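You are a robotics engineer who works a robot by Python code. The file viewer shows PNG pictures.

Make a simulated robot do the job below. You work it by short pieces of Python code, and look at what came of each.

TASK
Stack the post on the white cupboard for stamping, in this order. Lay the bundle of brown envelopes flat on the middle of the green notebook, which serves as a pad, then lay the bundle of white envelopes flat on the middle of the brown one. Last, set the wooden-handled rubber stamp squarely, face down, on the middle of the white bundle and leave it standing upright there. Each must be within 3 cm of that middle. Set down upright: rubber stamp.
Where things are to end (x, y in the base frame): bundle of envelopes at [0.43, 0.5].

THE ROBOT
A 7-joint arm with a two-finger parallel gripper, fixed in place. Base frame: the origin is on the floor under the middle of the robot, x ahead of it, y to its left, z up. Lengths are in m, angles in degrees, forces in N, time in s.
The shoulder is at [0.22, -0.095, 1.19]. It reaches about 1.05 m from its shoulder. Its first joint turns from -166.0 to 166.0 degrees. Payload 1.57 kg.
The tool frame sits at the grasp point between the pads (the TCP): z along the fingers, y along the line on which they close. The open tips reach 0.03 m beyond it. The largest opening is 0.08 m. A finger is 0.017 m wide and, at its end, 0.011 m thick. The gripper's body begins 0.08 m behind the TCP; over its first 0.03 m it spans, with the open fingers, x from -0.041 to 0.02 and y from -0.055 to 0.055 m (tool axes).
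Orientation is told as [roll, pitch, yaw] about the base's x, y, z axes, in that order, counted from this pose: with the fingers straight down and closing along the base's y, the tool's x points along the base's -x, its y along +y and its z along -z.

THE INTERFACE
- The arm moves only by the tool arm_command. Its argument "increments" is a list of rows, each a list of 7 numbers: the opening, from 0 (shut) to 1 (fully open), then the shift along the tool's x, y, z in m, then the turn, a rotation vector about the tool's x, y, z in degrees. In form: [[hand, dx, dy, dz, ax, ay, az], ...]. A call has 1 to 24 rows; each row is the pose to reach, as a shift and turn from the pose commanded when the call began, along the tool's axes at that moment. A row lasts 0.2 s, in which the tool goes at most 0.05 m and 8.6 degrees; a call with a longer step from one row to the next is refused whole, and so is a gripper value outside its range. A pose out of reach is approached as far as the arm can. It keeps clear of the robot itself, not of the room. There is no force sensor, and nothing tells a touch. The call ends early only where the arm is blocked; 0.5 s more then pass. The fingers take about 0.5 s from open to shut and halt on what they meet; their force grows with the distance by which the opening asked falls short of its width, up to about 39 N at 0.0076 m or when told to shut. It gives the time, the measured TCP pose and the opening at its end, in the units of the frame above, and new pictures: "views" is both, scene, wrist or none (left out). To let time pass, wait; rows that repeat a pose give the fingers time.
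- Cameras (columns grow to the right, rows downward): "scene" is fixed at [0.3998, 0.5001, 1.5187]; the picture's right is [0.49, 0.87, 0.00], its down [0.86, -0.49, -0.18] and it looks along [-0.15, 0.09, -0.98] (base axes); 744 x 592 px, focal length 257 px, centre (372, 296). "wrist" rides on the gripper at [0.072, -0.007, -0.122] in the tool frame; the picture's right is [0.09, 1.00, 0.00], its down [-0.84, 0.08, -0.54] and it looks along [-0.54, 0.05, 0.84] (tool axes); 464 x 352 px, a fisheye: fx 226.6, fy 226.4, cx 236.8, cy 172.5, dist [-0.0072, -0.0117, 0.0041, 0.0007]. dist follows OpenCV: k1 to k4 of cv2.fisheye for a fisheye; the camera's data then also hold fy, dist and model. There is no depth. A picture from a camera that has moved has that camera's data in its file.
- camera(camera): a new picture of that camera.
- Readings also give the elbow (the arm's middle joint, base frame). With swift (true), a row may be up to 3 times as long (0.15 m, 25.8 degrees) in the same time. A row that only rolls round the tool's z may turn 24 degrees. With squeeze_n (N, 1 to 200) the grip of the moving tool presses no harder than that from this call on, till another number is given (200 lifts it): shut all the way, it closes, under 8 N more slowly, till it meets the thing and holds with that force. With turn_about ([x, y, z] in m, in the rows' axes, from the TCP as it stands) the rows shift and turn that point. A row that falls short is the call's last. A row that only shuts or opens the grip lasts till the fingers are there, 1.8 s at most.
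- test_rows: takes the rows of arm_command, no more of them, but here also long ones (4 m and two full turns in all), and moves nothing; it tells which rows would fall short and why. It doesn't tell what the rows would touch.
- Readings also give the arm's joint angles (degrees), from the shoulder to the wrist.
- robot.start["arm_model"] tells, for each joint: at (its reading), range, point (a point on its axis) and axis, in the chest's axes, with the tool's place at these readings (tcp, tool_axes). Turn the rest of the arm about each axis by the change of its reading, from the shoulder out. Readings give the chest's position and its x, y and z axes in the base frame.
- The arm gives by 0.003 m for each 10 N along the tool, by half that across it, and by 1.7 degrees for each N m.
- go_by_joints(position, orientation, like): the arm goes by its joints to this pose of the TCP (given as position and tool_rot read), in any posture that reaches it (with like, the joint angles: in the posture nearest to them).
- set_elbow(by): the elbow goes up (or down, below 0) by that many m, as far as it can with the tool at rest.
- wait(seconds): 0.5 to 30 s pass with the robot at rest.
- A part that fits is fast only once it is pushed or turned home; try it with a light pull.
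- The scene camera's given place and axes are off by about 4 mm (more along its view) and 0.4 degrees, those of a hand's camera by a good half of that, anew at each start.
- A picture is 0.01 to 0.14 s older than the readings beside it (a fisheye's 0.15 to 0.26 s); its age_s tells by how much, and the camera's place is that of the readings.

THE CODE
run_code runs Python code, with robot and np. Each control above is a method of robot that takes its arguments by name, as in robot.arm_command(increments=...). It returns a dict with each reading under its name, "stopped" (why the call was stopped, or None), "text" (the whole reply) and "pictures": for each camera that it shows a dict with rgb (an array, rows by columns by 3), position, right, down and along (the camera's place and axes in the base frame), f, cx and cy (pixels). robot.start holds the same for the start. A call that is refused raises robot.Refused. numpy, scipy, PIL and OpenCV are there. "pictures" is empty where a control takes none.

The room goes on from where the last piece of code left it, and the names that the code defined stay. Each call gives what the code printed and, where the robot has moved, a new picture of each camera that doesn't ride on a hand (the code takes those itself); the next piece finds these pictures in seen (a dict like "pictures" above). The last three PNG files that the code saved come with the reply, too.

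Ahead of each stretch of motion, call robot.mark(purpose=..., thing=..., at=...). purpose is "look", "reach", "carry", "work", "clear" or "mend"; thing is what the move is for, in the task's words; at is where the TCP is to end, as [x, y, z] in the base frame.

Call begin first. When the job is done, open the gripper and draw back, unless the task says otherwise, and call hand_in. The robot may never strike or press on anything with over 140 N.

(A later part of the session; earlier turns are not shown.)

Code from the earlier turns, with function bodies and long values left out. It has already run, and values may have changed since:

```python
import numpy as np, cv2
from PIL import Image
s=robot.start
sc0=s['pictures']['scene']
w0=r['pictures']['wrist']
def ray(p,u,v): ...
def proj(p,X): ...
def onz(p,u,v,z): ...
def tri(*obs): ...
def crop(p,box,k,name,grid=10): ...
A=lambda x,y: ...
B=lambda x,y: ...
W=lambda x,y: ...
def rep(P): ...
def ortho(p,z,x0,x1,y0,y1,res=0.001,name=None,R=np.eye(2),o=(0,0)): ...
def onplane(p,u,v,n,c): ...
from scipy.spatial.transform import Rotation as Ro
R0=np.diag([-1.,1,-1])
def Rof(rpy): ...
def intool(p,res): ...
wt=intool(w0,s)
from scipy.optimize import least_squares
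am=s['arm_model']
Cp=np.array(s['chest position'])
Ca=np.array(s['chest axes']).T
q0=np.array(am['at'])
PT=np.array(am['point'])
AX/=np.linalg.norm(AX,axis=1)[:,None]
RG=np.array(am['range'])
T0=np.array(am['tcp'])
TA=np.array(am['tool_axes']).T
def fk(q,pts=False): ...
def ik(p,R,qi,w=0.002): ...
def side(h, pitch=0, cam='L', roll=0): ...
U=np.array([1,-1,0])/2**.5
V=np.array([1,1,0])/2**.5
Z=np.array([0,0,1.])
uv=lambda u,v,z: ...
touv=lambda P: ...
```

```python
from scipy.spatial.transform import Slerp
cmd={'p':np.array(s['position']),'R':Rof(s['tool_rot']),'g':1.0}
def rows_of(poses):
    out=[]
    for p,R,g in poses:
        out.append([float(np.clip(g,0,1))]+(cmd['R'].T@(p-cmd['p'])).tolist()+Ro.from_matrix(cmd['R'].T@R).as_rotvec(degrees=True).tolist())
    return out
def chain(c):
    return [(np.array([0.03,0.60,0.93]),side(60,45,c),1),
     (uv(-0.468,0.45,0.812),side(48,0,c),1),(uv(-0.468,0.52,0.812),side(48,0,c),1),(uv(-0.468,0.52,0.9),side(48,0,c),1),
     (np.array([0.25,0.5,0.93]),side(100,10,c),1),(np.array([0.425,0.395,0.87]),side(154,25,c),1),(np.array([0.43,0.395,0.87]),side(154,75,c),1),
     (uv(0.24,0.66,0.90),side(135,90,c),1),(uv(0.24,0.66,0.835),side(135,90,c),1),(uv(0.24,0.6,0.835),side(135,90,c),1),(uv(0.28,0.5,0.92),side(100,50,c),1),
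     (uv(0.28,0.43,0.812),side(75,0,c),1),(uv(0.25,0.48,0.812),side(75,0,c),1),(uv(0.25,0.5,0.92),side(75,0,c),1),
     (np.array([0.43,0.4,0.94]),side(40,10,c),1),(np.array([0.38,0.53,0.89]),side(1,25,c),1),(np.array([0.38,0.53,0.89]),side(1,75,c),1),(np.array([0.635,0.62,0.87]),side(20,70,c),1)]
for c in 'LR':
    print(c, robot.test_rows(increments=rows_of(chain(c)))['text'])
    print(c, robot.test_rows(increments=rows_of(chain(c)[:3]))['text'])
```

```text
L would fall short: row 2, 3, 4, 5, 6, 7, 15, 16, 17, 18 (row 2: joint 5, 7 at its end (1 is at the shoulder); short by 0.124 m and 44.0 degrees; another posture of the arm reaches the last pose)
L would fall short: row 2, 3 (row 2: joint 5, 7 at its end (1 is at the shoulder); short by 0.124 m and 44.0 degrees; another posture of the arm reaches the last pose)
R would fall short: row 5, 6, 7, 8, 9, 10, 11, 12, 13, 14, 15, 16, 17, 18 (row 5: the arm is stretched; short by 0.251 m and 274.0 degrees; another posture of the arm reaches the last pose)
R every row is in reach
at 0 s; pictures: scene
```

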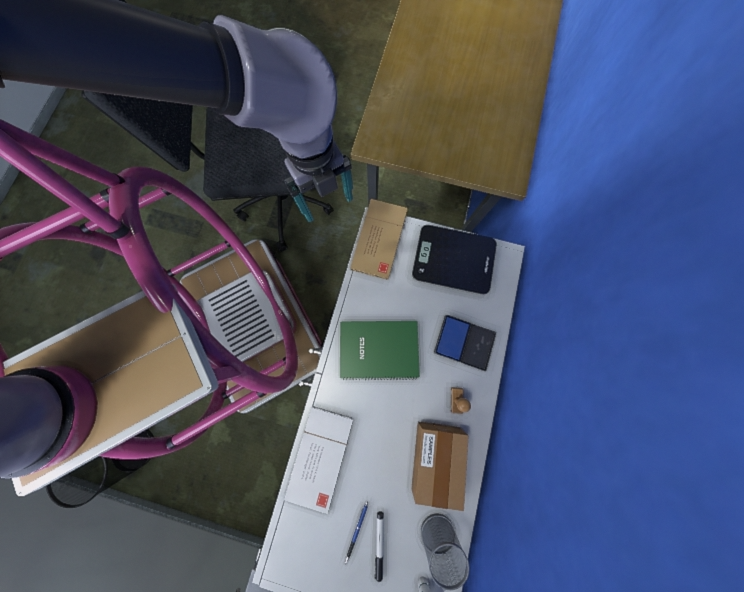

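```python
def rows_of(poses):
    out=[];prev=np.zeros(3)
    for p,R,g in poses:
        rv=Ro.from_matrix(cmd['R'].T@R).as_rotvec(degrees=True); n=np.linalg.norm(rv)
        if n>1e-6:
            alt=rv*(n-360)/n
            if np.linalg.norm(alt-prev)<np.linalg.norm(rv-prev): rv=alt
        prev=rv
        out.append([float(np.clip(g,0,1))]+(cmd['R'].T@(p-cmd['p'])).tolist()+rv.tolist())
    return out
print(robot.test_rows(increments=rows_of(chain('R')))['text'])
def swivel(q):
    P=fk(q,True)[2]; a=P[5]-P[1]; a/=np.linalg.norm(a); e=P[3]-P[1]; e-=a*(e@a); up=Z-a*(Z@a); 
    return np.degrees(np.arctan2(np.cross(up,e)@a,up@e))
def ik2(p,R,qi,sw=0):
    def f(q):
        a,b=fk(q); return np.r_[(a-p)*100,Ro.from_matrix(b.T@R).as_rotvec()*30,0.002*(q-qi),0.002*(swivel(q)-sw)]
    r_=least_squares(f,np.clip(qi,RG[:,0]+1e-3,RG[:,1]-1e-3),bounds=(RG[:,0],RG[:,1]))
    a,b=fk(r_.x); return r_.x,np.linalg.norm(a-p),np.degrees(np.linalg.norm(Ro.from_matrix(b.T@R).as_rotvec()))
def follow(ch,q,n=5):
    pp,Rp=fk(q)
    for p,R,g in ch:
        sl=Slerp([0,1],Ro.from_matrix([Rp,R])); em=0
        for t in np.linspace(0,1,n+1)[1:]:
            q,e,ea=ik2(pp+(p-pp)*t,sl(t).as_matrix(),q); em=max(em,e)
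        P=fk(q,True)[2]
        print(q.round(0),round(em,4),round(ea,1),'elbow',P[3].round(2),'wrist',P[5].round(2)); pp,Rp=p,R
    return q
print('R'); follow(chain('R'),q0)
qL=ik2(*chain('L')[1][:2],np.array([-118,96,-4,49,95,-86,84.]))[0]
print('L flipped'); follow(chain('L')[1:],qL);
```

```text
would fall short: row 5, 6, 7, 8, 9, 10, 11, 12, 13, 14, 15 (row 5: the arm would meet the robot's body; short by 0.136 m and 30.0 degrees; another posture of the arm reaches the last pose)
R
[-122.   57.   -9.   92.  -90.   35.   32.] 0.0 0.0 elbow [0.02 0.23 1.39] wrist [-0.05  0.46  1.09]
[-128.   98.  -11.   44. -117.   91.   27.] 0.0 0.0 elbow [-0.04  0.24  1.09] wrist [-0.16  0.48  0.81]
[-119.  101.   -2.   36. -129.   90.   22.] 0.0 0.0 elbow [0.02 0.27 1.07] wrist [-0.11  0.53  0.81]
[-118.   87.   -1.   54. -133.   92.   25.] 0.0 0.0 elbow [0.01 0.29 1.17] wrist [-0.11  0.53  0.9 ]
[-154.  118.  -62.  123. -164.   85.  149.] 0.0275 12.3 elbow [-0.1   0.1   0.97] wrist [0.24 0.27 0.91]
[-154.  118.  -43.  131. -164.  110.  120.] 0.1812 60.8 elbow [-0.1   0.09  0.96] wrist [0.27 0.15 0.86]
[ -49.   52.   15.  109. -164.  -25.   -8.] 0.1911 0.0 elbow [0.45 0.19 1.43] wrist [0.48 0.37 1.09]
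[ -47.   49.   -5.  103. -164.  -33.    0.] 0.0 0.0 elbow [0.47 0.16 1.45] wrist [0.64 0.3  1.13]
[ -47.   56.   -4.  101. -164.  -27.   -2.] 0.0 0.0 elbow [0.49 0.18 1.4 ] wrist [0.64 0.3  1.06]
[ -46.   53.   -4.  112. -164.  -18.   -8.] 0.0 0.0 elbow [0.48 0.17 1.42] wrist [0.59 0.25 1.06]
[  26.   59.   49.  136. -161.    1.  -24.] 0.0 0.0 elbow [ 0.58 -0.24  1.39] wrist [0.58 0.01 1.09]
[  77.  118.   35.  127. -146.  -20.  -82.] 0.0 0.0 elbow [ 0.32 -0.45  0.96] wrist [ 0.44 -0.11  0.81]
[  18.   94.   17.  126.  -56.  -89. -105.] 0.0 0.0 elbow [ 0.64 -0.21  1.12] wrist [ 0.46 -0.05  0.81]
[  -1.   75.    9.  138.  -33. -114.  -87.] 0.0 0.0 elbow [ 0.65 -0.08  1.26] wrist [ 0.47 -0.04  0.92]
[ -52.   69.   31.  132.   81. -139.  -55.] 0.0 0.0 elbow [0.46 0.25 1.31] wrist [0.26 0.26 0.98]
[-85.  69.  14.  86. 122. -94. -88.] 0.0 0.0 elbow [0.25 0.32 1.31] wrist [0.18 0.53 0.99]
[ -68.   57.   20.   90.  143.  -49. -139.] 0.0 0.0 elbow [0.36 0.27 1.39] wrist [0.32 0.53 1.11]
[ -43.   86.   61.   51.  113.  -76. -172.] 0.0001 0.0 elbow [0.52 0.23 1.2 ] wrist [0.56 0.59 1.08]
L flipped
[-124.   98.    0.   45.  108.  -98.   83.] 0.0 0.0 elbow [-0.01  0.26  1.09] wrist [-0.16  0.48  0.81]
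[-118.  101.   -0.   36.  103.  -91.   76.] 0.0 0.0 elbow [0.02 0.27 1.07] wrist [-0.11  0.53  0.81]
[-118.   87.   -0.   54.  102.  -93.   80.] 0.0 0.0 elbow [0.02 0.29 1.17] wrist [-0.11  0.53  0.9 ]
[ -89.   63.   -9.  127.   20. -111.  131.] 0.0 0.0 elbow [0.24 0.31 1.35] wrist [0.29 0.28 0.97]
[ -62.   69.  -21.   98.  -67. -105.  134.] 0.0 0.0 elbow [0.43 0.27 1.31] wrist [0.61 0.31 0.97]
[ -78.   53.  -23.  109. -106.  -44.  135.] 0.0 0.0 elbow [0.31 0.26 1.42] wrist [0.48 0.37 1.09]
[ -61.   52.  -23.  103. -135.  -38.  160.] 0.0 0.0 elbow [0.41 0.21 1.43] wrist [0.64 0.3  1.12]
[ -52.   57.  -11.  101. -149.  -29.  166.] 0.0 0.0 elbow [0.47 0.2  1.39] wrist [0.64 0.3  1.06]
[ -48.   53.   -6.  112. -157.  -19.  166.] 0.0 0.0 elbow [0.47 0.18 1.42] wrist [0.59 0.25 1.06]
[  26.   59.   49.  136. -153.    1.  148.] 0.0 0.0 elbow [ 0.58 -0.24  1.39] wrist [0.58 0.01 1.09]
[  77.  118.   35.  127. -146.  -20.   98.] 0.0 0.0 elbow [ 0.32 -0.45  0.96] wrist [ 0.44 -0.11  0.81]
[ 18.  94.  17. 126. -56. -89.  75.] 0.0 0.0 elbow [ 0.64 -0.21  1.12] wrist [ 0.46 -0.05  0.81]
[  -1.   75.    9.  138.  -33. -114.   93.] 0.0 0.0 elbow [ 0.65 -0.08  1.26] wrist [ 0.47 -0.04  0.92]
[ -52.   69.   31.  132.   81. -139.  125.] 0.0 0.0 elbow [0.46 0.25 1.31] wrist [0.26 0.26 0.98]
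[-85.  69.  14.  86. 122. -94.  92.] 0.0 0.0 elbow [0.25 0.32 1.31] wrist [0.18 0.53 0.99]
[-68.  57.  20.  90. 143. -49.  41.] 0.0 0.0 elbow [0.36 0.27 1.39] wrist [0.32 0.53 1.11]
[-59.  75.  11.  51. 158. -52. -12.] 0.0 0.0 elbow [0.44 0.28 1.27] wrist [0.56 0.59 1.08]
at 0 s; pictures: scene
```

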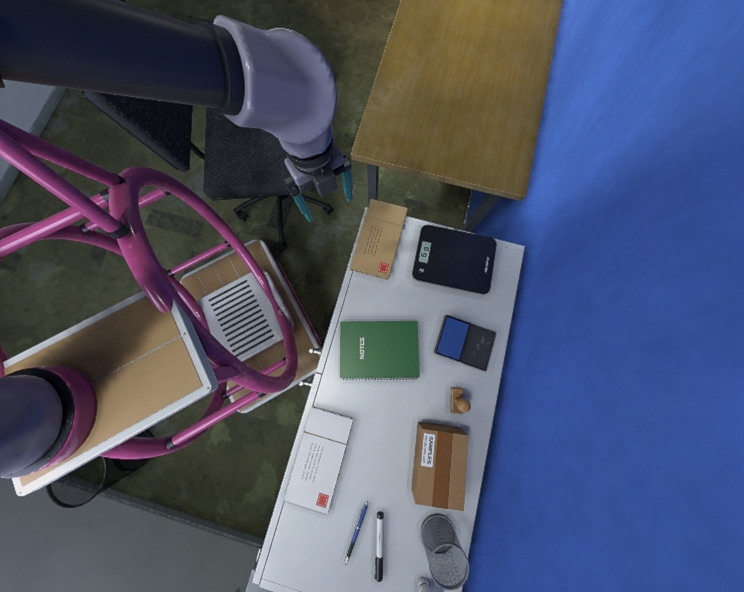

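```python
def handpts(p,R,gap=0.08):
    L=[(0,s_*(gap/2+0.011),0.03) for s_ in(-1,1)]+[(x,y,z) for x in(-0.041,0.03) for y in(-0.055,0.055) for z in(-0.08,-0.14)]+[(0.09,0,-0.122)]
    return np.array(L)@R.T+p
for tgt,Rt in [(uv(-0.47,0.42,0.83),side(48,0,'L')),(uv(-0.47,0.43,0.87),side(50,8,'L'))]:
    qt,e,ea=ik2(tgt,Rt,qL); print(qt.round(1),e)
    for t in np.linspace(0,1,11):
        p,R,P=fk(q0+(qt-q0)*t,True); H=handpts(p,R); a=np.array(s['position']); d=(tgt-a)/np.linalg.norm(tgt-a); off=(p-a)-d*np.clip((p-a)@d,0,np.linalg.norm(tgt-a))
        print(round(t,1),p.round(3),touv(p).round(3),'low',touv(H[H[:,2].argmin()]).round(3),'off',round(np.linalg.norm(off),3))
for z in (0.72,0.76): print('desk corner',touv(onz(sc0,352,154,z)),touv(onz(sc0,527,196,z)))
print(tri((sc0,527,196),(w0,431,163)))
print('chair back',onz(sc0,85,92,0.9),onz(sc0,187,170,0.55),onz(sc0,192,100,0.55))
```

```text
[-125.8   94.2    0.6   49.7  110.7 -100.3   85.4] 1.4783417830399617e-06
0.0 [0.122 0.556 1.051] [-0.307  0.479  1.051] low [-0.271  0.443  1.021] off 0.002
0.1 [0.06  0.612 1.017] [-0.391  0.475  1.017] low [-0.361  0.442  0.978] off 0.047
0.2 [0.004 0.662 0.992] [-0.465  0.471  0.992] low [-0.445  0.441  0.945] off 0.094
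0.3 [-0.04   0.704  0.973] [-0.526  0.47   0.973] low [-0.517  0.443  0.921] off 0.133
0.4 [-0.069  0.736  0.957] [-0.569  0.472  0.957] low [-0.571  0.45   0.902] off 0.161
0.5 [-0.083  0.756  0.941] [-0.593  0.476  0.941] low [-0.604  0.461  0.885] off 0.173
0.6 [-0.084  0.76   0.923] [-0.597  0.478  0.923] low [-0.614  0.472  0.867] off 0.167
0.7 [-0.075  0.748  0.901] [-0.582  0.476  0.901] low [-0.601  0.48   0.846] off 0.144
0.8 [-0.061  0.721  0.877] [-0.553  0.467  0.877] low [-0.57   0.481  0.823] off 0.106
0.9 [-0.046  0.68   0.853] [-0.514  0.448  0.853] low [-0.525  0.471  0.8  ] off 0.057
1.0 [-0.035  0.629  0.83 ] [-0.47  0.42  0.83] low [-0.493  0.279  0.775] off 0.0
[-123.7   83.5    2.5   62.6  106.9  -91.2   83. ] 3.1363807252900254e-06
0.0 [0.122 0.556 1.051] [-0.307  0.479  1.051] low [-0.271  0.443  1.021] off 0.002
0.1 [0.062 0.603 1.021] [-0.382  0.47   1.021] low [-0.352  0.437  0.983] off 0.036
0.2 [0.009 0.645 1.   ] [-0.45   0.463  1.   ] low [-0.428  0.432  0.955] off 0.072
0.3 [-0.032  0.682  0.985] [-0.505  0.46   0.985] low [-0.494  0.431  0.934] off 0.104
0.4 [-0.061  0.712  0.972] [-0.546  0.46   0.972] low [-0.545  0.436  0.918] off 0.127
0.5 [-0.075  0.731  0.96 ] [-0.57   0.464  0.96 ] low [-0.578  0.445  0.904] off 0.138
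0.6 [-0.077  0.738  0.945] [-0.576  0.468  0.945] low [-0.59   0.457  0.888] off 0.135
0.7 [-0.069  0.732  0.928] [-0.566  0.469  0.928] low [-0.583  0.467  0.871] off 0.119
0.8 [-0.055  0.712  0.908] [-0.542  0.464  0.908] low [-0.558  0.471  0.852] off 0.089
0.9 [-0.04   0.679  0.888] [-0.509  0.452  0.888] low [-0.519  0.467  0.832] off 0.048
1.0 [-0.028  0.636  0.87 ] [-0.47  0.43  0.87] low [-0.472  0.453  0.815] off 0.0
desk corner [-0.6775  0.3958  0.72  ] [-0.6815  1.0135  0.72  ]
desk corner [-0.6472  0.4078  0.76  ] [-0.6509  0.9946  0.76  ]
(array([0.242 , 1.1802, 0.7295]), [np.float64(0.008633784812569531), np.float64(0.008633784812569642)])
chair back [-0.6146  0.1339  0.9   ] [-0.602   0.1747  0.55  ] [-0.9137  0.3264  0.55  ]
at 0 s; pictures: none, as the robot has not moved
```

```python
def rpy_of(R): return Ro.from_matrix(R@R0.T).as_euler('xyz',degrees=True).tolist()
tgt=uv(-0.47,0.435,0.825); Rt=side(48,0,'L')
qt,e,ea=ik2(tgt,Rt,qL); print(qt,rpy_of(Rt))
robot.mark(purpose='reach',thing='bundle of brown envelopes',at=uv(-0.468,0.52,0.812).tolist())
res=robot.go_by_joints(position=tgt.tolist(),orientation=rpy_of(Rt),like=qt.tolist())
print(res['text']); cmd.update(p=tgt,R=Rt)
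def wpic(name,k=2):
    p=robot.camera(camera='wrist')['pictures']['wrist']
    Image.fromarray(p['rgb']).resize((464*k,352*k),Image.BICUBIC).save(name); return p
robot.wait(seconds=0.5) if False else None
import time; time.sleep(0.4)
w1=wpic('w1.png',3); res1=res
print({a:b for a,b in w1.items() if a!='rgb'})
```

```text
[-124.6897   95.3664    0.4849   47.7194  109.373   -99.064    84.1381] [90.0, 0.0, -42.00000000000001]
Traceback (most recent call last):
  File "code10", line 6, in <module>
    res=robot.go_by_joints(position=tgt.tolist(),orientation=rpy_of(Rt),like=qt.tolist())
Refused: it found no way there; nothing moved
at 0 s; pictures: scene
```

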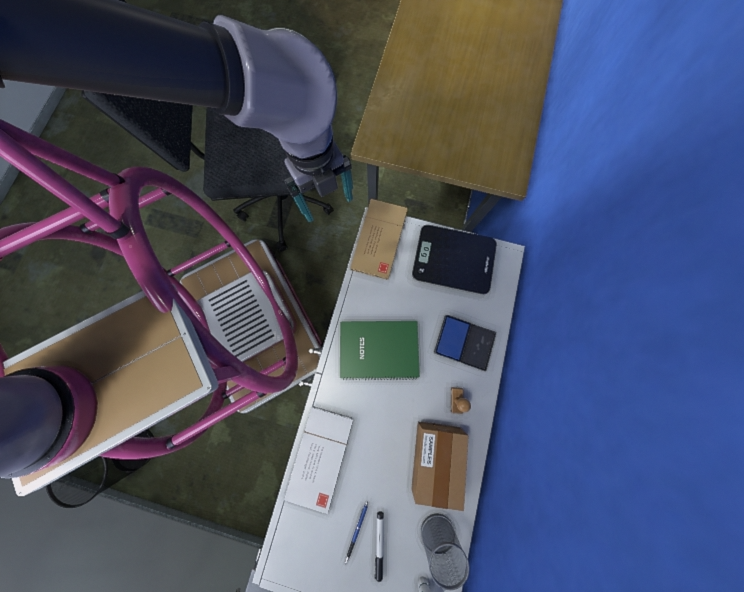

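```python
import time
def wpic(name,k=2):
    p=robot.camera(camera='wrist')['pictures']['wrist']
    Image.fromarray(p['rgb']).resize((464*k,352*k),Image.BICUBIC).save(name); return p
res=None
for tgt,Rt in [(uv(-0.47,0.43,0.85),side(52,4,'L')),(uv(-0.47,0.43,0.87),side(55,10,'L')),(uv(-0.47,0.43,0.90),side(58,18,'L'))]:
    qt,e,ea=ik2(tgt,Rt,qL); print(qt.round(1),rpy_of(Rt))
    try:
        res=robot.go_by_joints(position=tgt.tolist(),orientation=rpy_of(Rt),like=qt.tolist()); break
    except robot.Refused as ex: print('refused',ex)
if res:
    print(res['text']); cmd.update(p=tgt,R=Rt); time.sleep(0.4)
    w1=wpic('w1.png',3); res1=res
    print({a:b for a,b in w1.items() if a!='rgb'})
```

```text
[-124.4   87.4    0.9   60.2  104.7  -93.3   86.1] [86.0, 0.0, -38.0]
time_s: 4.7
position: [-0.0289, 0.6358, 0.8506]
tool_rot: [85.8, -0.3, -37.7]
finger_gap: 0.08
joint angles: [-124.4, 86.9, 0.9, 61.1, 104.3, -93.0, 86.3]
elbow: [-0.0253, 0.2647, 1.1745]
chest position: [0.2218, 0.0006, 1.1893]
chest axes: [[1.0, 0.0, -0.0003], [0.0, 1.0, -0.0008], [0.0003, 0.0008, 1.0]]
{'position': array([-0.1594,  0.5836,  0.8528]), 'right': array([-0.0302,  0.1158,  0.9929]), 'down': array([ 0.3337, -0.9352,  0.1192]), 'along': array([ 0.9422,  0.3349, -0.0104]), 'f': 226.6, 'cx': 236.8, 'cy': 172.5, 'fy': 226.4, 'dist': array([-0.0072, -0.0117,  0.0041,  0.0007]), 'model': 'fisheye', 'age_s': 0.202}
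at 5 s; pictures: scene, w1.png
```

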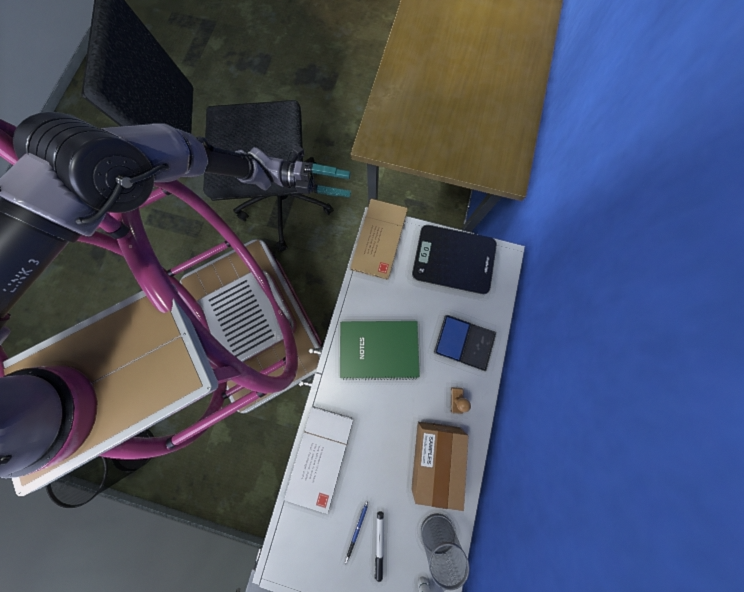

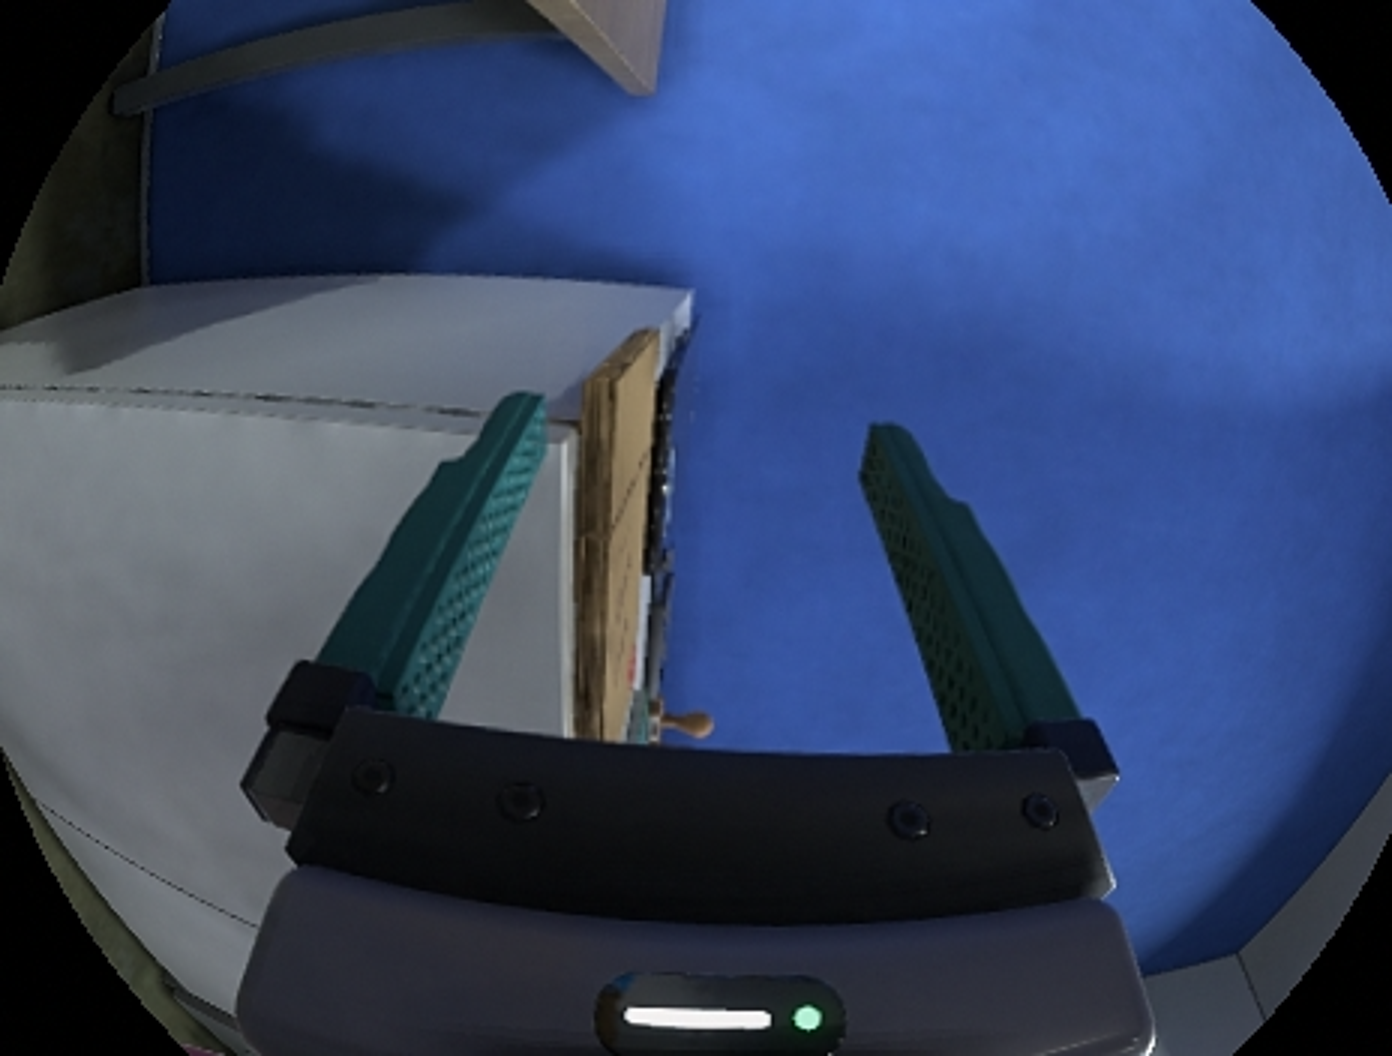

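```python
sc1=seen['scene']
crop(w1,(160,85,250,255),8,'a.png')
crop(w1,(180,90,240,155),16,'b.png',grid=5)
crop(sc1,(280,145,380,215),12,'c.png',grid=5)
```

```text
at 5 s; pictures: a.png, b.png, c.png
```

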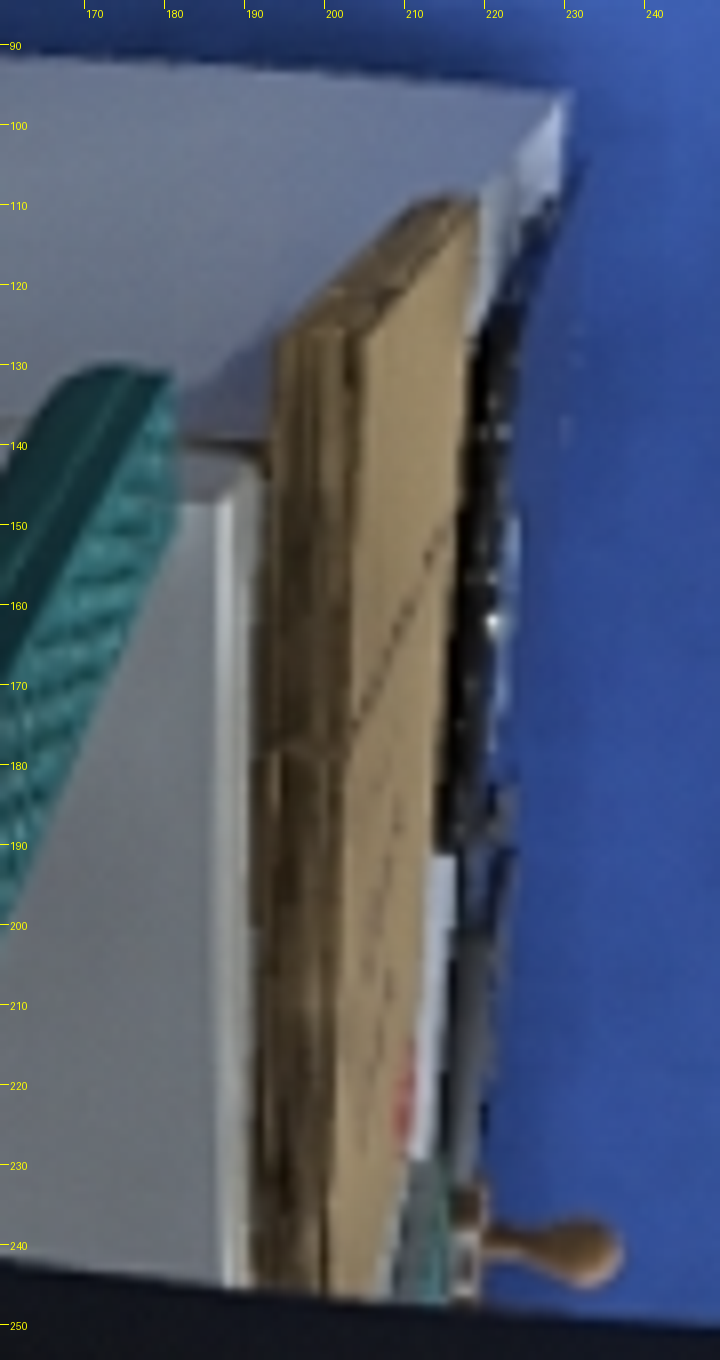

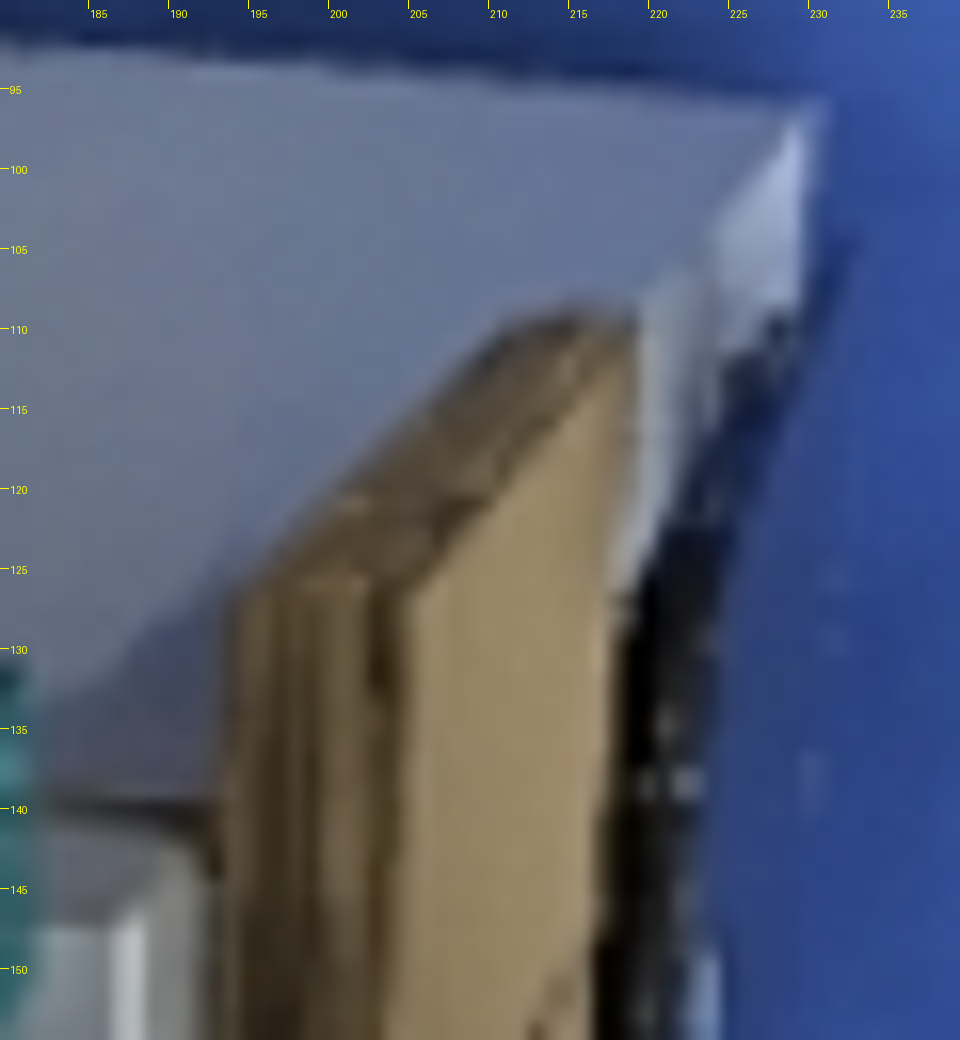

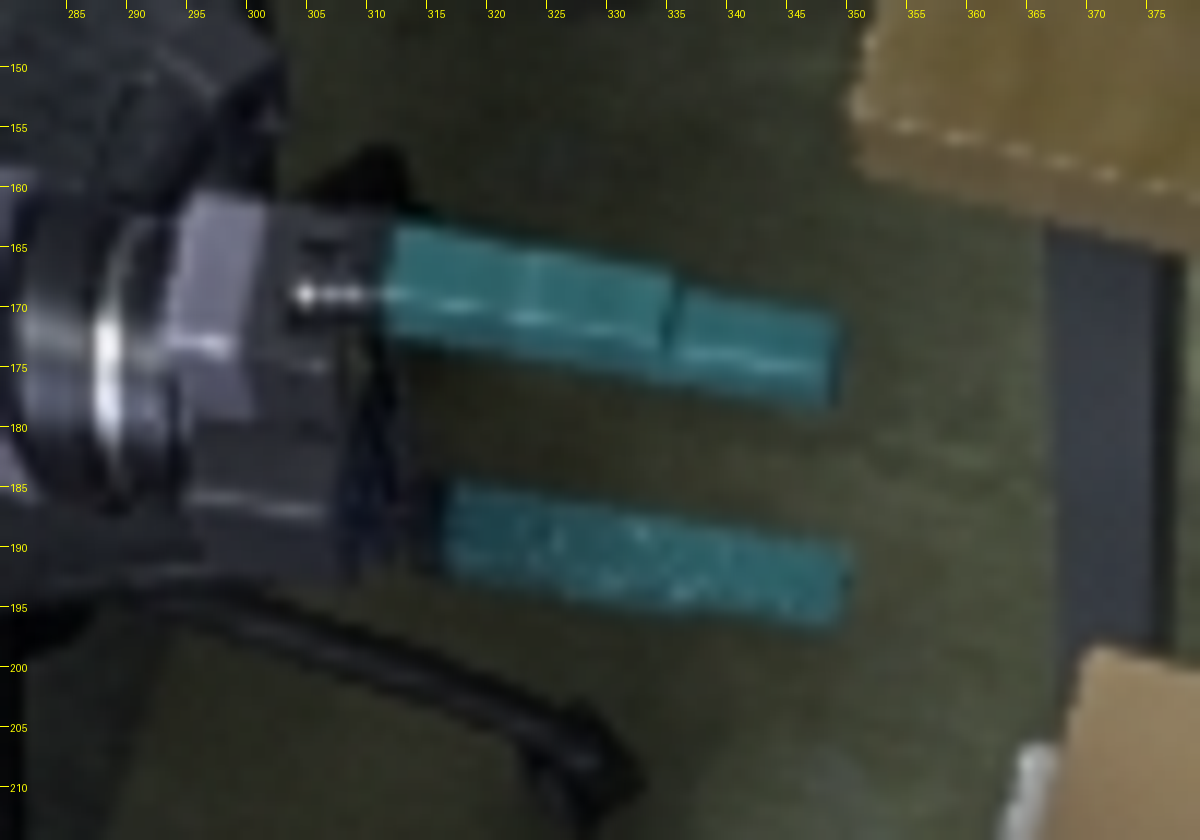

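```python
def adj(p,dt,dr):
    q=dict(p); Rc=np.stack([p['right'],p['down'],p['along']],1)
    u_,_,vt=np.linalg.svd(Rc); Rc=u_@vt
    q['position']=p['position']+Rc@dt; Rc=Rc@Ro.from_rotvec(dr).as_matrix()
    q['right'],q['down'],q['along']=Rc.T; return q
PIC={'s':sc0,'w0':w0,'w1':w1}
OBS={'bFL':{'s':(370.2,198.2),'w0':(329.2,52.7),'w1':(205.3,126.5)},
'bBL':{'s':(407,207.3),'w0':(359.3,106.3),'w1':(219.3,109.3)},
'bBR':{'s':(387.8,279.2),'w0':(262.8,171.7),'w1':(210.5,229)},
'bFR':{'s':(350.2,269.2),'w0':(224.3,127.3)},
'bandF':{'s':(364.9,216.6),'w0':(302,72),'w1':(203,178.5)},
'bandB':{'s':(402.5,225.5),'w0':(334.5,124),'w1':(216,148.5)},
'mark':{'s':(383,267.2),'w0':(267.8,156.7),'w1':(210,221)},
'cupBL':{'s':(524.5,245.5),'w0':(392,214.5),'w1':(230.5,96)},
'doorFL':{'s':(364.7,206.5),'w0':(313,54.5),'w1':(188,147)},
'nb1':{'s':A(363,568),'w0':(174.3,180.8)},'nb2':{'s':A(668,564),'w0':(256,223.3)},'nb4':{'s':A(362,791),'w0':(151.5,223.6)},
'knob':{'s':B(855,139),'w1':(233,241)},
'barL':{'s':(285,358.5),'w0':(124,105)},'barR':{'s':(223,396),'w0':(69,108.5)},'shelf':{'s':(211,391),'w0':(28,231)}}
R1=Rof(res1['tool_rot']); p1=np.array(res1['position'])
KNOWN=[(p1+R1@np.array([0,-0.04,0.029]),(350,193.3)),(p1+R1@np.array([0,0.044,0.029]),(349.2,174.8))]
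FING=[((0.0085,-0.04),(181,131)),((-0.0085,-0.04),(181.5,149)),((0.0085,0.04),(290,140.5)),((-0.0085,0.04),(285.9,157.5))]
def cams(x):
    C={'s':adj(sc0,x[0:3],x[3:6])}
    for i,k in enumerate([k for k in PIC if k!='s']):
        C[k]=adj(PIC[k],x[6:9]+x[13+6*i:16+6*i],x[9:12]+x[16+6*i:19+6*i])
    return C
def solve(extra=None,verbose=True):
    nw=len(PIC)-1; n0=13+6*nw; names=list(OBS)
    X0=np.array([tri(*[(PIC[c],*o) for c,o in OBS[k].items()])[0] for k in names])
    def f(x):
        C=cams(x); X=dict(zip(names,x[n0:].reshape(-1,3))); r_=[x[0:3]/[.003,.003,.005],x[3:6]/np.radians(.3),x[6:9]/.002,x[9:12]/np.radians(.25),[(x[12]-0.027)/0.003]]
        for i in range(nw): r_+=[x[13+6*i:16+6*i]/.0006,x[16+6*i:19+6*i]/np.radians(.15)]
        for k in names:
            for c,o in OBS[k].items(): r_.append((proj(C[c],X[k])-o)/(1.5 if k in('barL','barR','shelf') else 0.6))
        for P,o in KNOWN: r_.append((proj(C['s'],P)-o)/0.7)
        cw=adj(wt,x[6:9],x[9:12])
        for (a,b),o in FING: r_.append((proj(cw,[a,b,x[12]])-o)/1.0)
        zs=np.array([X[k][2] for k in('bFL','bBL','bBR','bFR','bandF','bandB','mark')]); r_.append((zs-zs.mean())/0.0006)
        zs=np.array([X[k][2] for k in('nb1','nb2','nb4')]); r_.append((zs-zs.mean())/0.0006)
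        if extra: r_.append(extra(X))
        return np.concatenate(r_)
    x0=np.r_[np.zeros(n0),X0.ravel()]; x0[12]=0.027
    o=least_squares(f,x0,loss='soft_l1',x_scale=0.01); x=o.x
    X=dict(zip(names,x[n0:].reshape(-1,3))); C=cams(x)
    if verbose:
        print('cost',o.cost,'scene',x[:3],np.degrees(x[3:6]),'wrist',x[6:9],np.degrees(x[9:12]),x[12])
        for k in names: print(k,touv(X[k]),{c:(proj(C[c],X[k])-o_).round(1).tolist() for c,o_ in OBS[k].items()})
    return x,X,C
xc,X,C=solve()
print('bottom FL',touv(onplane(C['w1'],193.6,126.5,V,X['bFL']@V)))
for q in [(404.8,215.8),(450,227.3)]: print('left edge',touv(onz(C['s'],*q,X['cupBL'][2])))
print('side front edge',touv(onplane(C['w1'],185,139.5,V,X['doorFL']@V+0.02)))
print('left edge w0',touv(onz(C['w0'],350.3,113,X['cupBL'][2])))
```

```text
cost 24.155000577121626 scene [-0.0001  0.0002  0.0104] [-0.1938 -0.0566  0.0428] wrist [ 0.0021 -0.0002 -0.0013] [ 0.0864  0.2316 -0.0968] 0.026779214950844354
bFL [-0.4684  0.5204  0.8161] {'s': [0.0, 0.1], 'w0': [0.3, -0.1], 'w1': [-0.1, 0.1]}
bBL [-0.4683  0.6319  0.8161] {'s': [0.1, 0.4], 'w0': [0.1, -0.2], 'w1': [0.1, -0.0]}
bBR [-0.2475  0.6309  0.8159] {'s': [-0.4, -0.4], 'w0': [-0.9, 0.4], 'w1': [0.2, -1.3]}
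bFR [-0.2508  0.5196  0.8159] {'s': [-1.1, -1.8], 'w0': [0.1, 0.8]}
bandF [-0.4092  0.521   0.8164] {'s': [0.1, -0.1], 'w0': [-0.6, 0.1], 'w1': [-0.3, -0.3]}
bandB [-0.4085  0.6323  0.8161] {'s': [-0.3, 0.8], 'w0': [-0.5, 0.0], 'w1': [0.3, -1.7]}
mark [-0.2764  0.6115  0.8161] {'s': [0.3, 0.1], 'w0': [0.6, -0.1], 'w1': [-0.1, 1.1]}
cupBL [-0.4502  0.9865  0.8046] {'s': [0.1, 0.1], 'w0': [0.2, -0.3], 'w1': [0.0, 0.3]}
doorFL [-0.4473  0.5113  0.801 ] {'s': [0.8, 0.1], 'w0': [0.6, -0.5], 'w1': [-0.1, 0.4]}
nb1 [-0.1008  0.5387  0.8141] {'s': [0.1, -0.4], 'w0': [-0.2, 0.2]}
nb2 [-0.1567  0.7356  0.8142] {'s': [-0.2, 0.1], 'w0': [0.2, 0.1]}
nb4 [0.0386 0.5826 0.8143] {'s': [1.2, 0.2], 'w0': [-0.4, -0.7]}
knob [0.0119 0.8823 0.8658] {'s': [0.1, -0.1], 'w1': [-0.0, 0.1]}
barL [0.0943 0.3018 0.4011] {'s': [0.0, 0.0], 'w0': [-0.0, -0.0]}
barR [0.3049 0.103  0.3983] {'s': [-0.1, -0.0], 'w0': [0.1, 0.1]}
shelf [0.0988 0.3646 0.9976] {'s': [-0.5, -0.1], 'w0': [0.7, 0.1]}
bottom FL [-0.4674  0.5204  0.804 ]
left edge [-0.4481  0.6315  0.8046]
left edge [-0.4481  0.7674  0.8046]
side front edge [-0.4487  0.5313  0.7923]
left edge w0 [-0.4489  0.6396  0.8046]
at 5 s; pictures: none, as the robot has not moved
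```

```python
from scipy.interpolate import PchipInterpolator
def path(wps,vmax=0.04,amax=7.5,n=None,ease=True):
    # wps: (p,R,g) after the commanded pose; a smooth path through them, eased at both ends
    W_=[(cmd['p'],cmd['R'],cmd['g'])]+list(wps)
    rr=np.array([[cmd['g'],0,0,0,0,0,0]]+rows_of(wps))
    d=[max(np.linalg.norm(W_[i+1][0]-W_[i][0])/vmax,np.degrees(Ro.from_matrix(W_[i][1].T@W_[i+1][1]).magnitude())/amax,1e-3) for i in range(len(wps))]
    S=np.r_[0,np.cumsum(d)]; f=PchipInterpolator(S,rr,axis=0)
    N=n or int(np.ceil(S[-1]))+2
    while True:
        w=np.ones(N)
        if ease and N>=4: w[0]=w[-1]=0.35; w[1]=w[-2]=0.75 if N>=6 else 1
        t=np.cumsum(w)/w.sum()*S[-1]; rows=f(t)
        full=np.vstack([rr[0],rows]); Rs=Ro.from_rotvec(full[:,4:],degrees=True)
        if np.linalg.norm(np.diff(full[:,1:4],axis=0),axis=1).max()<0.049 and np.degrees((Rs[:-1].inv()*Rs[1:]).magnitude()).max()<8.4 and np.linalg.norm(np.diff(full[:,4:],axis=0),axis=1).max()<8.55: break
        N+=1
    return [(cmd['p']+cmd['R']@r_[1:4],cmd['R']@Ro.from_rotvec(r_[4:],degrees=True).as_matrix(),r_[0]) for r_ in rows]
def test(poses):
    k=int(np.ceil(len(poses)/24)); ps=poses[::-1][::k][::-1]
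    return robot.test_rows(increments=rows_of(ps))['text']
def run(poses,**kw):
    global last
    for i in range(0,len(poses),24):
        ps=poses[i:i+24]
        last=robot.arm_command(increments=rows_of(ps),**kw)
        cmd.update(p=ps[-1][0],R=ps[-1][1],g=float(ps[-1][2]))
        ep=np.array(last['position'])-cmd['p']; er=Ro.from_matrix(cmd['R'].T@Rof(last['tool_rot'])).as_rotvec(degrees=True)
        print('t',last['time_s'],'uvz',touv(last['position']),'err',ep,er.round(1),'gap',last['finger_gap'],'q',last['joint angles'],'stopped',last['stopped'])
        if last['stopped'] or np.linalg.norm(ep)>0.01: print(last['text']); break
    return last
Rg=side(46,0,'L')
ps=path([(uv(-0.466,0.468,0.818),side(47,0.5,'L'),0.6),(uv(-0.464,0.49,0.811),Rg,0.5),(uv(-0.4635,0.519,0.811),Rg,0.5)],vmax=0.02)
print(len(ps)); tt=test(ps); print(tt)
if 'every row' in tt:
    robot.mark(purpose='reach',thing='bundle of brown envelopes',at=ps[-1][0].tolist())
    res2=run(ps); time.sleep(0.3); w2=wpic('w2.png',3)
    crop(w2,(190,90,290,230),8,'a.png')
```

```text
8
every row is in reach
t 7.0 uvz [-0.4636  0.5179  0.8106] err [-0.0008 -0.0007 -0.0004] [0.  0.1 0.1] gap 0.04 q [-118.4, 101.1, -0.3, 35.8, 104.9, -93.0, 76.3] stopped None
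at 7 s; pictures: scene, w2.png, a.png
```

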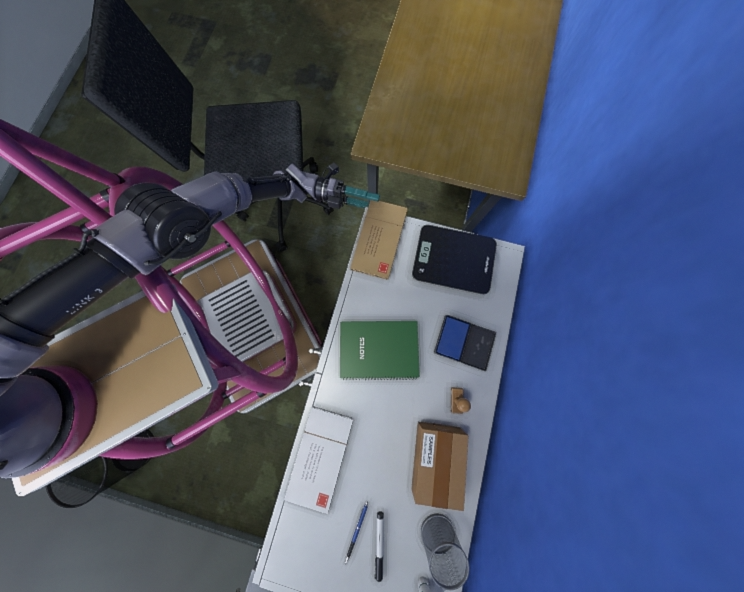

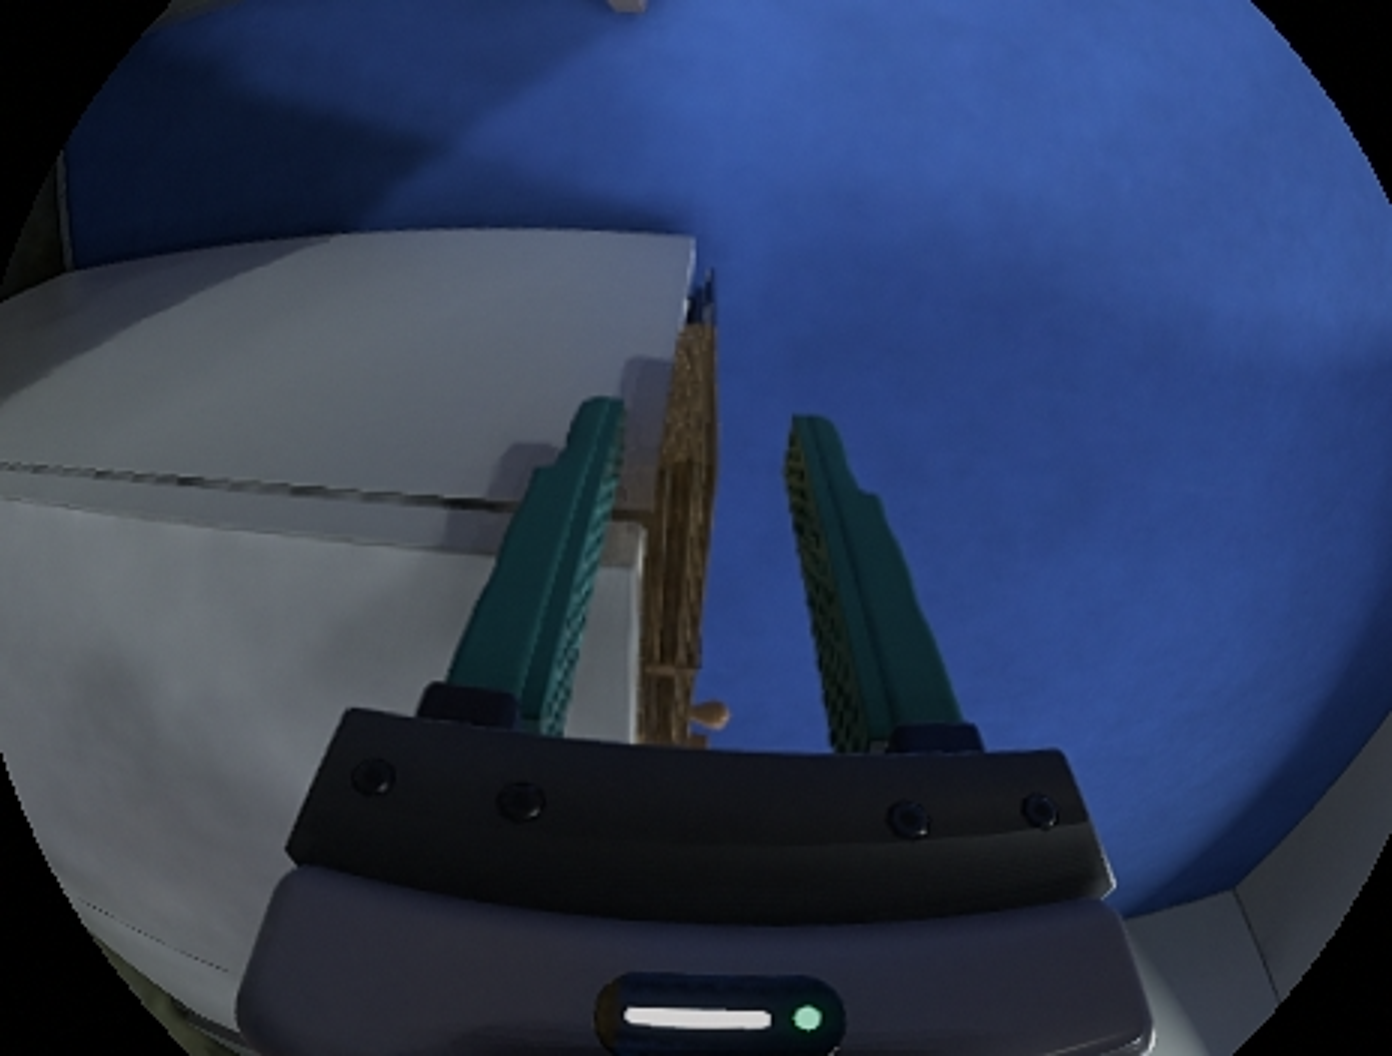

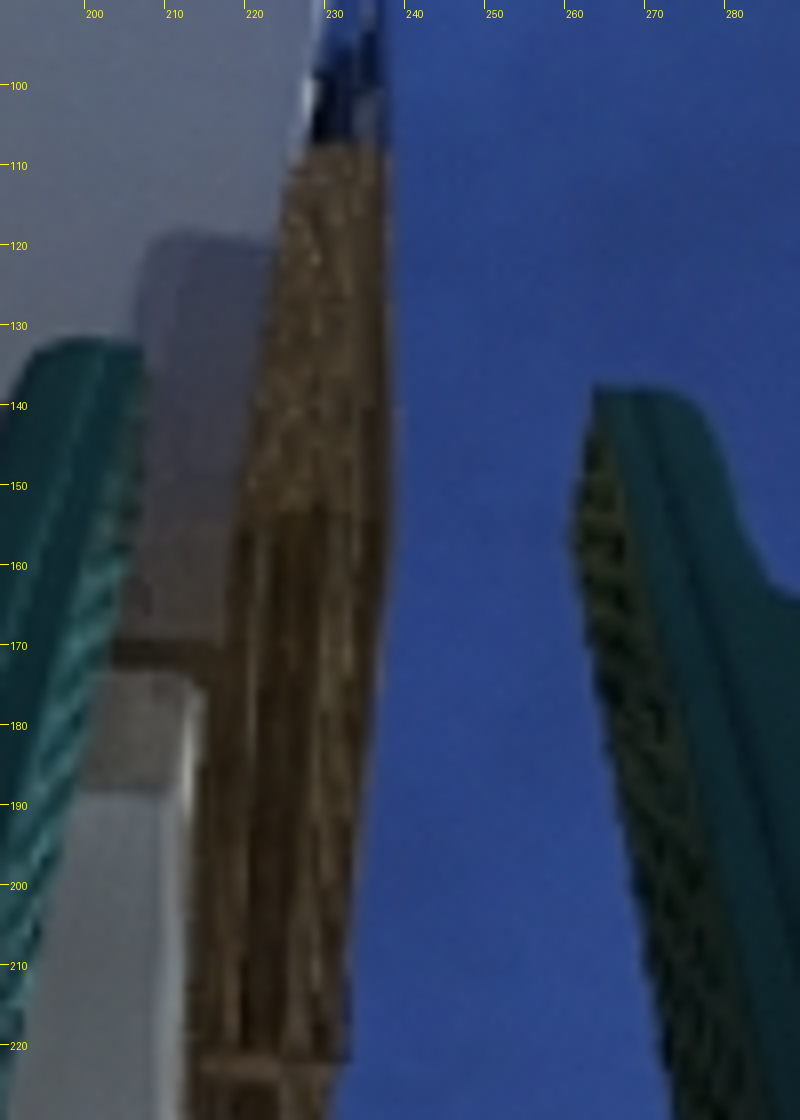

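```python
sc2=seen['scene']
PIC['w2']=w2
OBS['bFL']['w2']=(238.8,154.3); OBS['bBL']['w2']=(238.3,108); OBS['bandF']['w2']=(232.8,222.5); OBS['cupBL']['w2']=(231,78.5); OBS['doorFL']['w2']=(213,188.5); OBS['knob']['w2']=(237.5,238)
OBS['bFLb']={'w1':(193.6,126.5),'w2':(219,153.5)}
xc,X,C=solve()
print('side front edge',touv(onplane(C['w2'],208,169.3,V,X['doorFL']@V+0.02)))
crop(sc2,(335,175,415,235),12,'c.png',grid=5)
```

```text
cost 26.90798879488502 scene [0.0001 0.0007 0.007 ] [-0.2854 -0.0534  0.119 ] wrist [ 0.0024  0.0004 -0.002 ] [ 0.1293  0.1414 -0.0648] 0.026096976790755923
bFL [-0.4686  0.5213  0.8148] {'s': [0.2, 0.2], 'w0': [0.3, 0.0], 'w1': [-0.4, -0.1], 'w2': [0.3, 0.1]}
bBL [-0.4682  0.6329  0.8151] {'s': [0.1, 0.4], 'w0': [-0.0, -0.2], 'w1': [0.2, 0.2], 'w2': [-0.2, -0.2]}
bBR [-0.2464  0.6318  0.8148] {'s': [-0.4, -0.4], 'w0': [-0.9, 0.3], 'w1': [0.4, -1.2]}
bFR [-0.2499  0.5199  0.8148] {'s': [-1.0, -1.8], 'w0': [0.1, 0.8]}
bandF [-0.4092  0.5215  0.8156] {'s': [0.1, -0.2], 'w0': [-0.5, 0.2], 'w1': [-0.2, -0.5], 'w2': [-0.2, 0.1]}
bandB [-0.4083  0.6334  0.815 ] {'s': [-0.3, 0.8], 'w0': [-0.6, 0.0], 'w1': [0.4, -1.7]}
mark [-0.2755  0.6123  0.815 ] {'s': [0.3, 0.1], 'w0': [0.6, -0.2], 'w1': [-0.0, 1.2]}
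cupBL [-0.45    0.9903  0.8021] {'s': [0.1, 0.3], 'w0': [0.2, -0.4], 'w1': [-0.1, 0.5], 'w2': [0.2, -0.2]}
doorFL [-0.4474  0.5122  0.8   ] {'s': [0.9, 0.1], 'w0': [0.7, -0.3], 'w1': [-0.1, 0.1], 'w2': [0.0, 0.1]}
nb1 [-0.099   0.5389  0.8131] {'s': [0.2, -0.4], 'w0': [-0.3, 0.2]}
nb2 [-0.155   0.7369  0.8131] {'s': [-0.3, 0.1], 'w0': [0.2, 0.1]}
nb4 [0.0413 0.5829 0.8133] {'s': [1.2, 0.2], 'w0': [-0.4, -0.7]}
knob [0.0151 0.8855 0.8624] {'s': [0.1, -0.1], 'w1': [-0.4, 0.2], 'w2': [0.3, -0.1]}
barL [0.0977 0.2999 0.3969] {'s': [0.0, 0.0], 'w0': [-0.0, -0.0]}
barR [0.3095 0.0995 0.3944] {'s': [-0.1, -0.0], 'w0': [0.2, 0.1]}
shelf [0.1012 0.3635 0.9981] {'s': [-0.5, -0.1], 'w0': [0.7, 0.1]}
bFLb [-0.4664  0.5248  0.8021] {'w1': [-0.1, 0.0], 'w2': [0.0, -0.0]}
side front edge [-0.4493  0.5322  0.7946]
at 7 s; pictures: c.png
```

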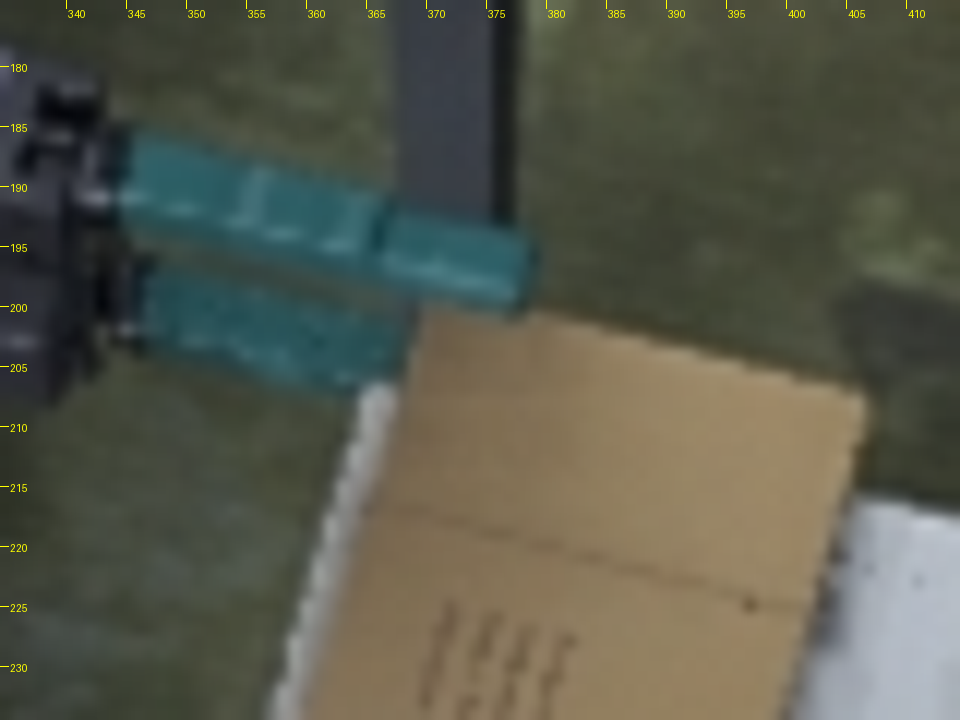

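```python
pg=uv(-0.4612,0.521,0.810)
run([(pg,Rg,0.3),(pg,Rg,0.0)])
resg=last
if 0.005<last['finger_gap']<0.016:
    robot.mark(purpose='carry',thing='bundle of brown envelopes',at=[0.41,0.39,0.86])
    ps=path([(pg+[0,0,0.03],Rg,0),(pg+uv(0.015,0.0,0.08),side(49,2,'L'),0)],vmax=0.025)
    res3=run(ps); time.sleep(0.3); w3=wpic('w3.png',3)
```

```text
t 7.9 uvz [-0.4603  0.5216  0.8094] err [ 0.0011 -0.0002 -0.0006] [0.1 0.1 0.1] gap 0.013 q [-118.2, 101.1, -0.4, 36.3, 104.7, -92.8, 76.6] stopped None
t 9.6 uvz [-0.446   0.5204  0.89  ] err [-0.0003 -0.0006  0.    ] [-0.  -0.3  0.2] gap 0.013 q [-118.2, 83.9, -1.5, 62.1, 101.2, -90.3, 84.8] stopped None
at 10 s; pictures: scene, w3.png
```

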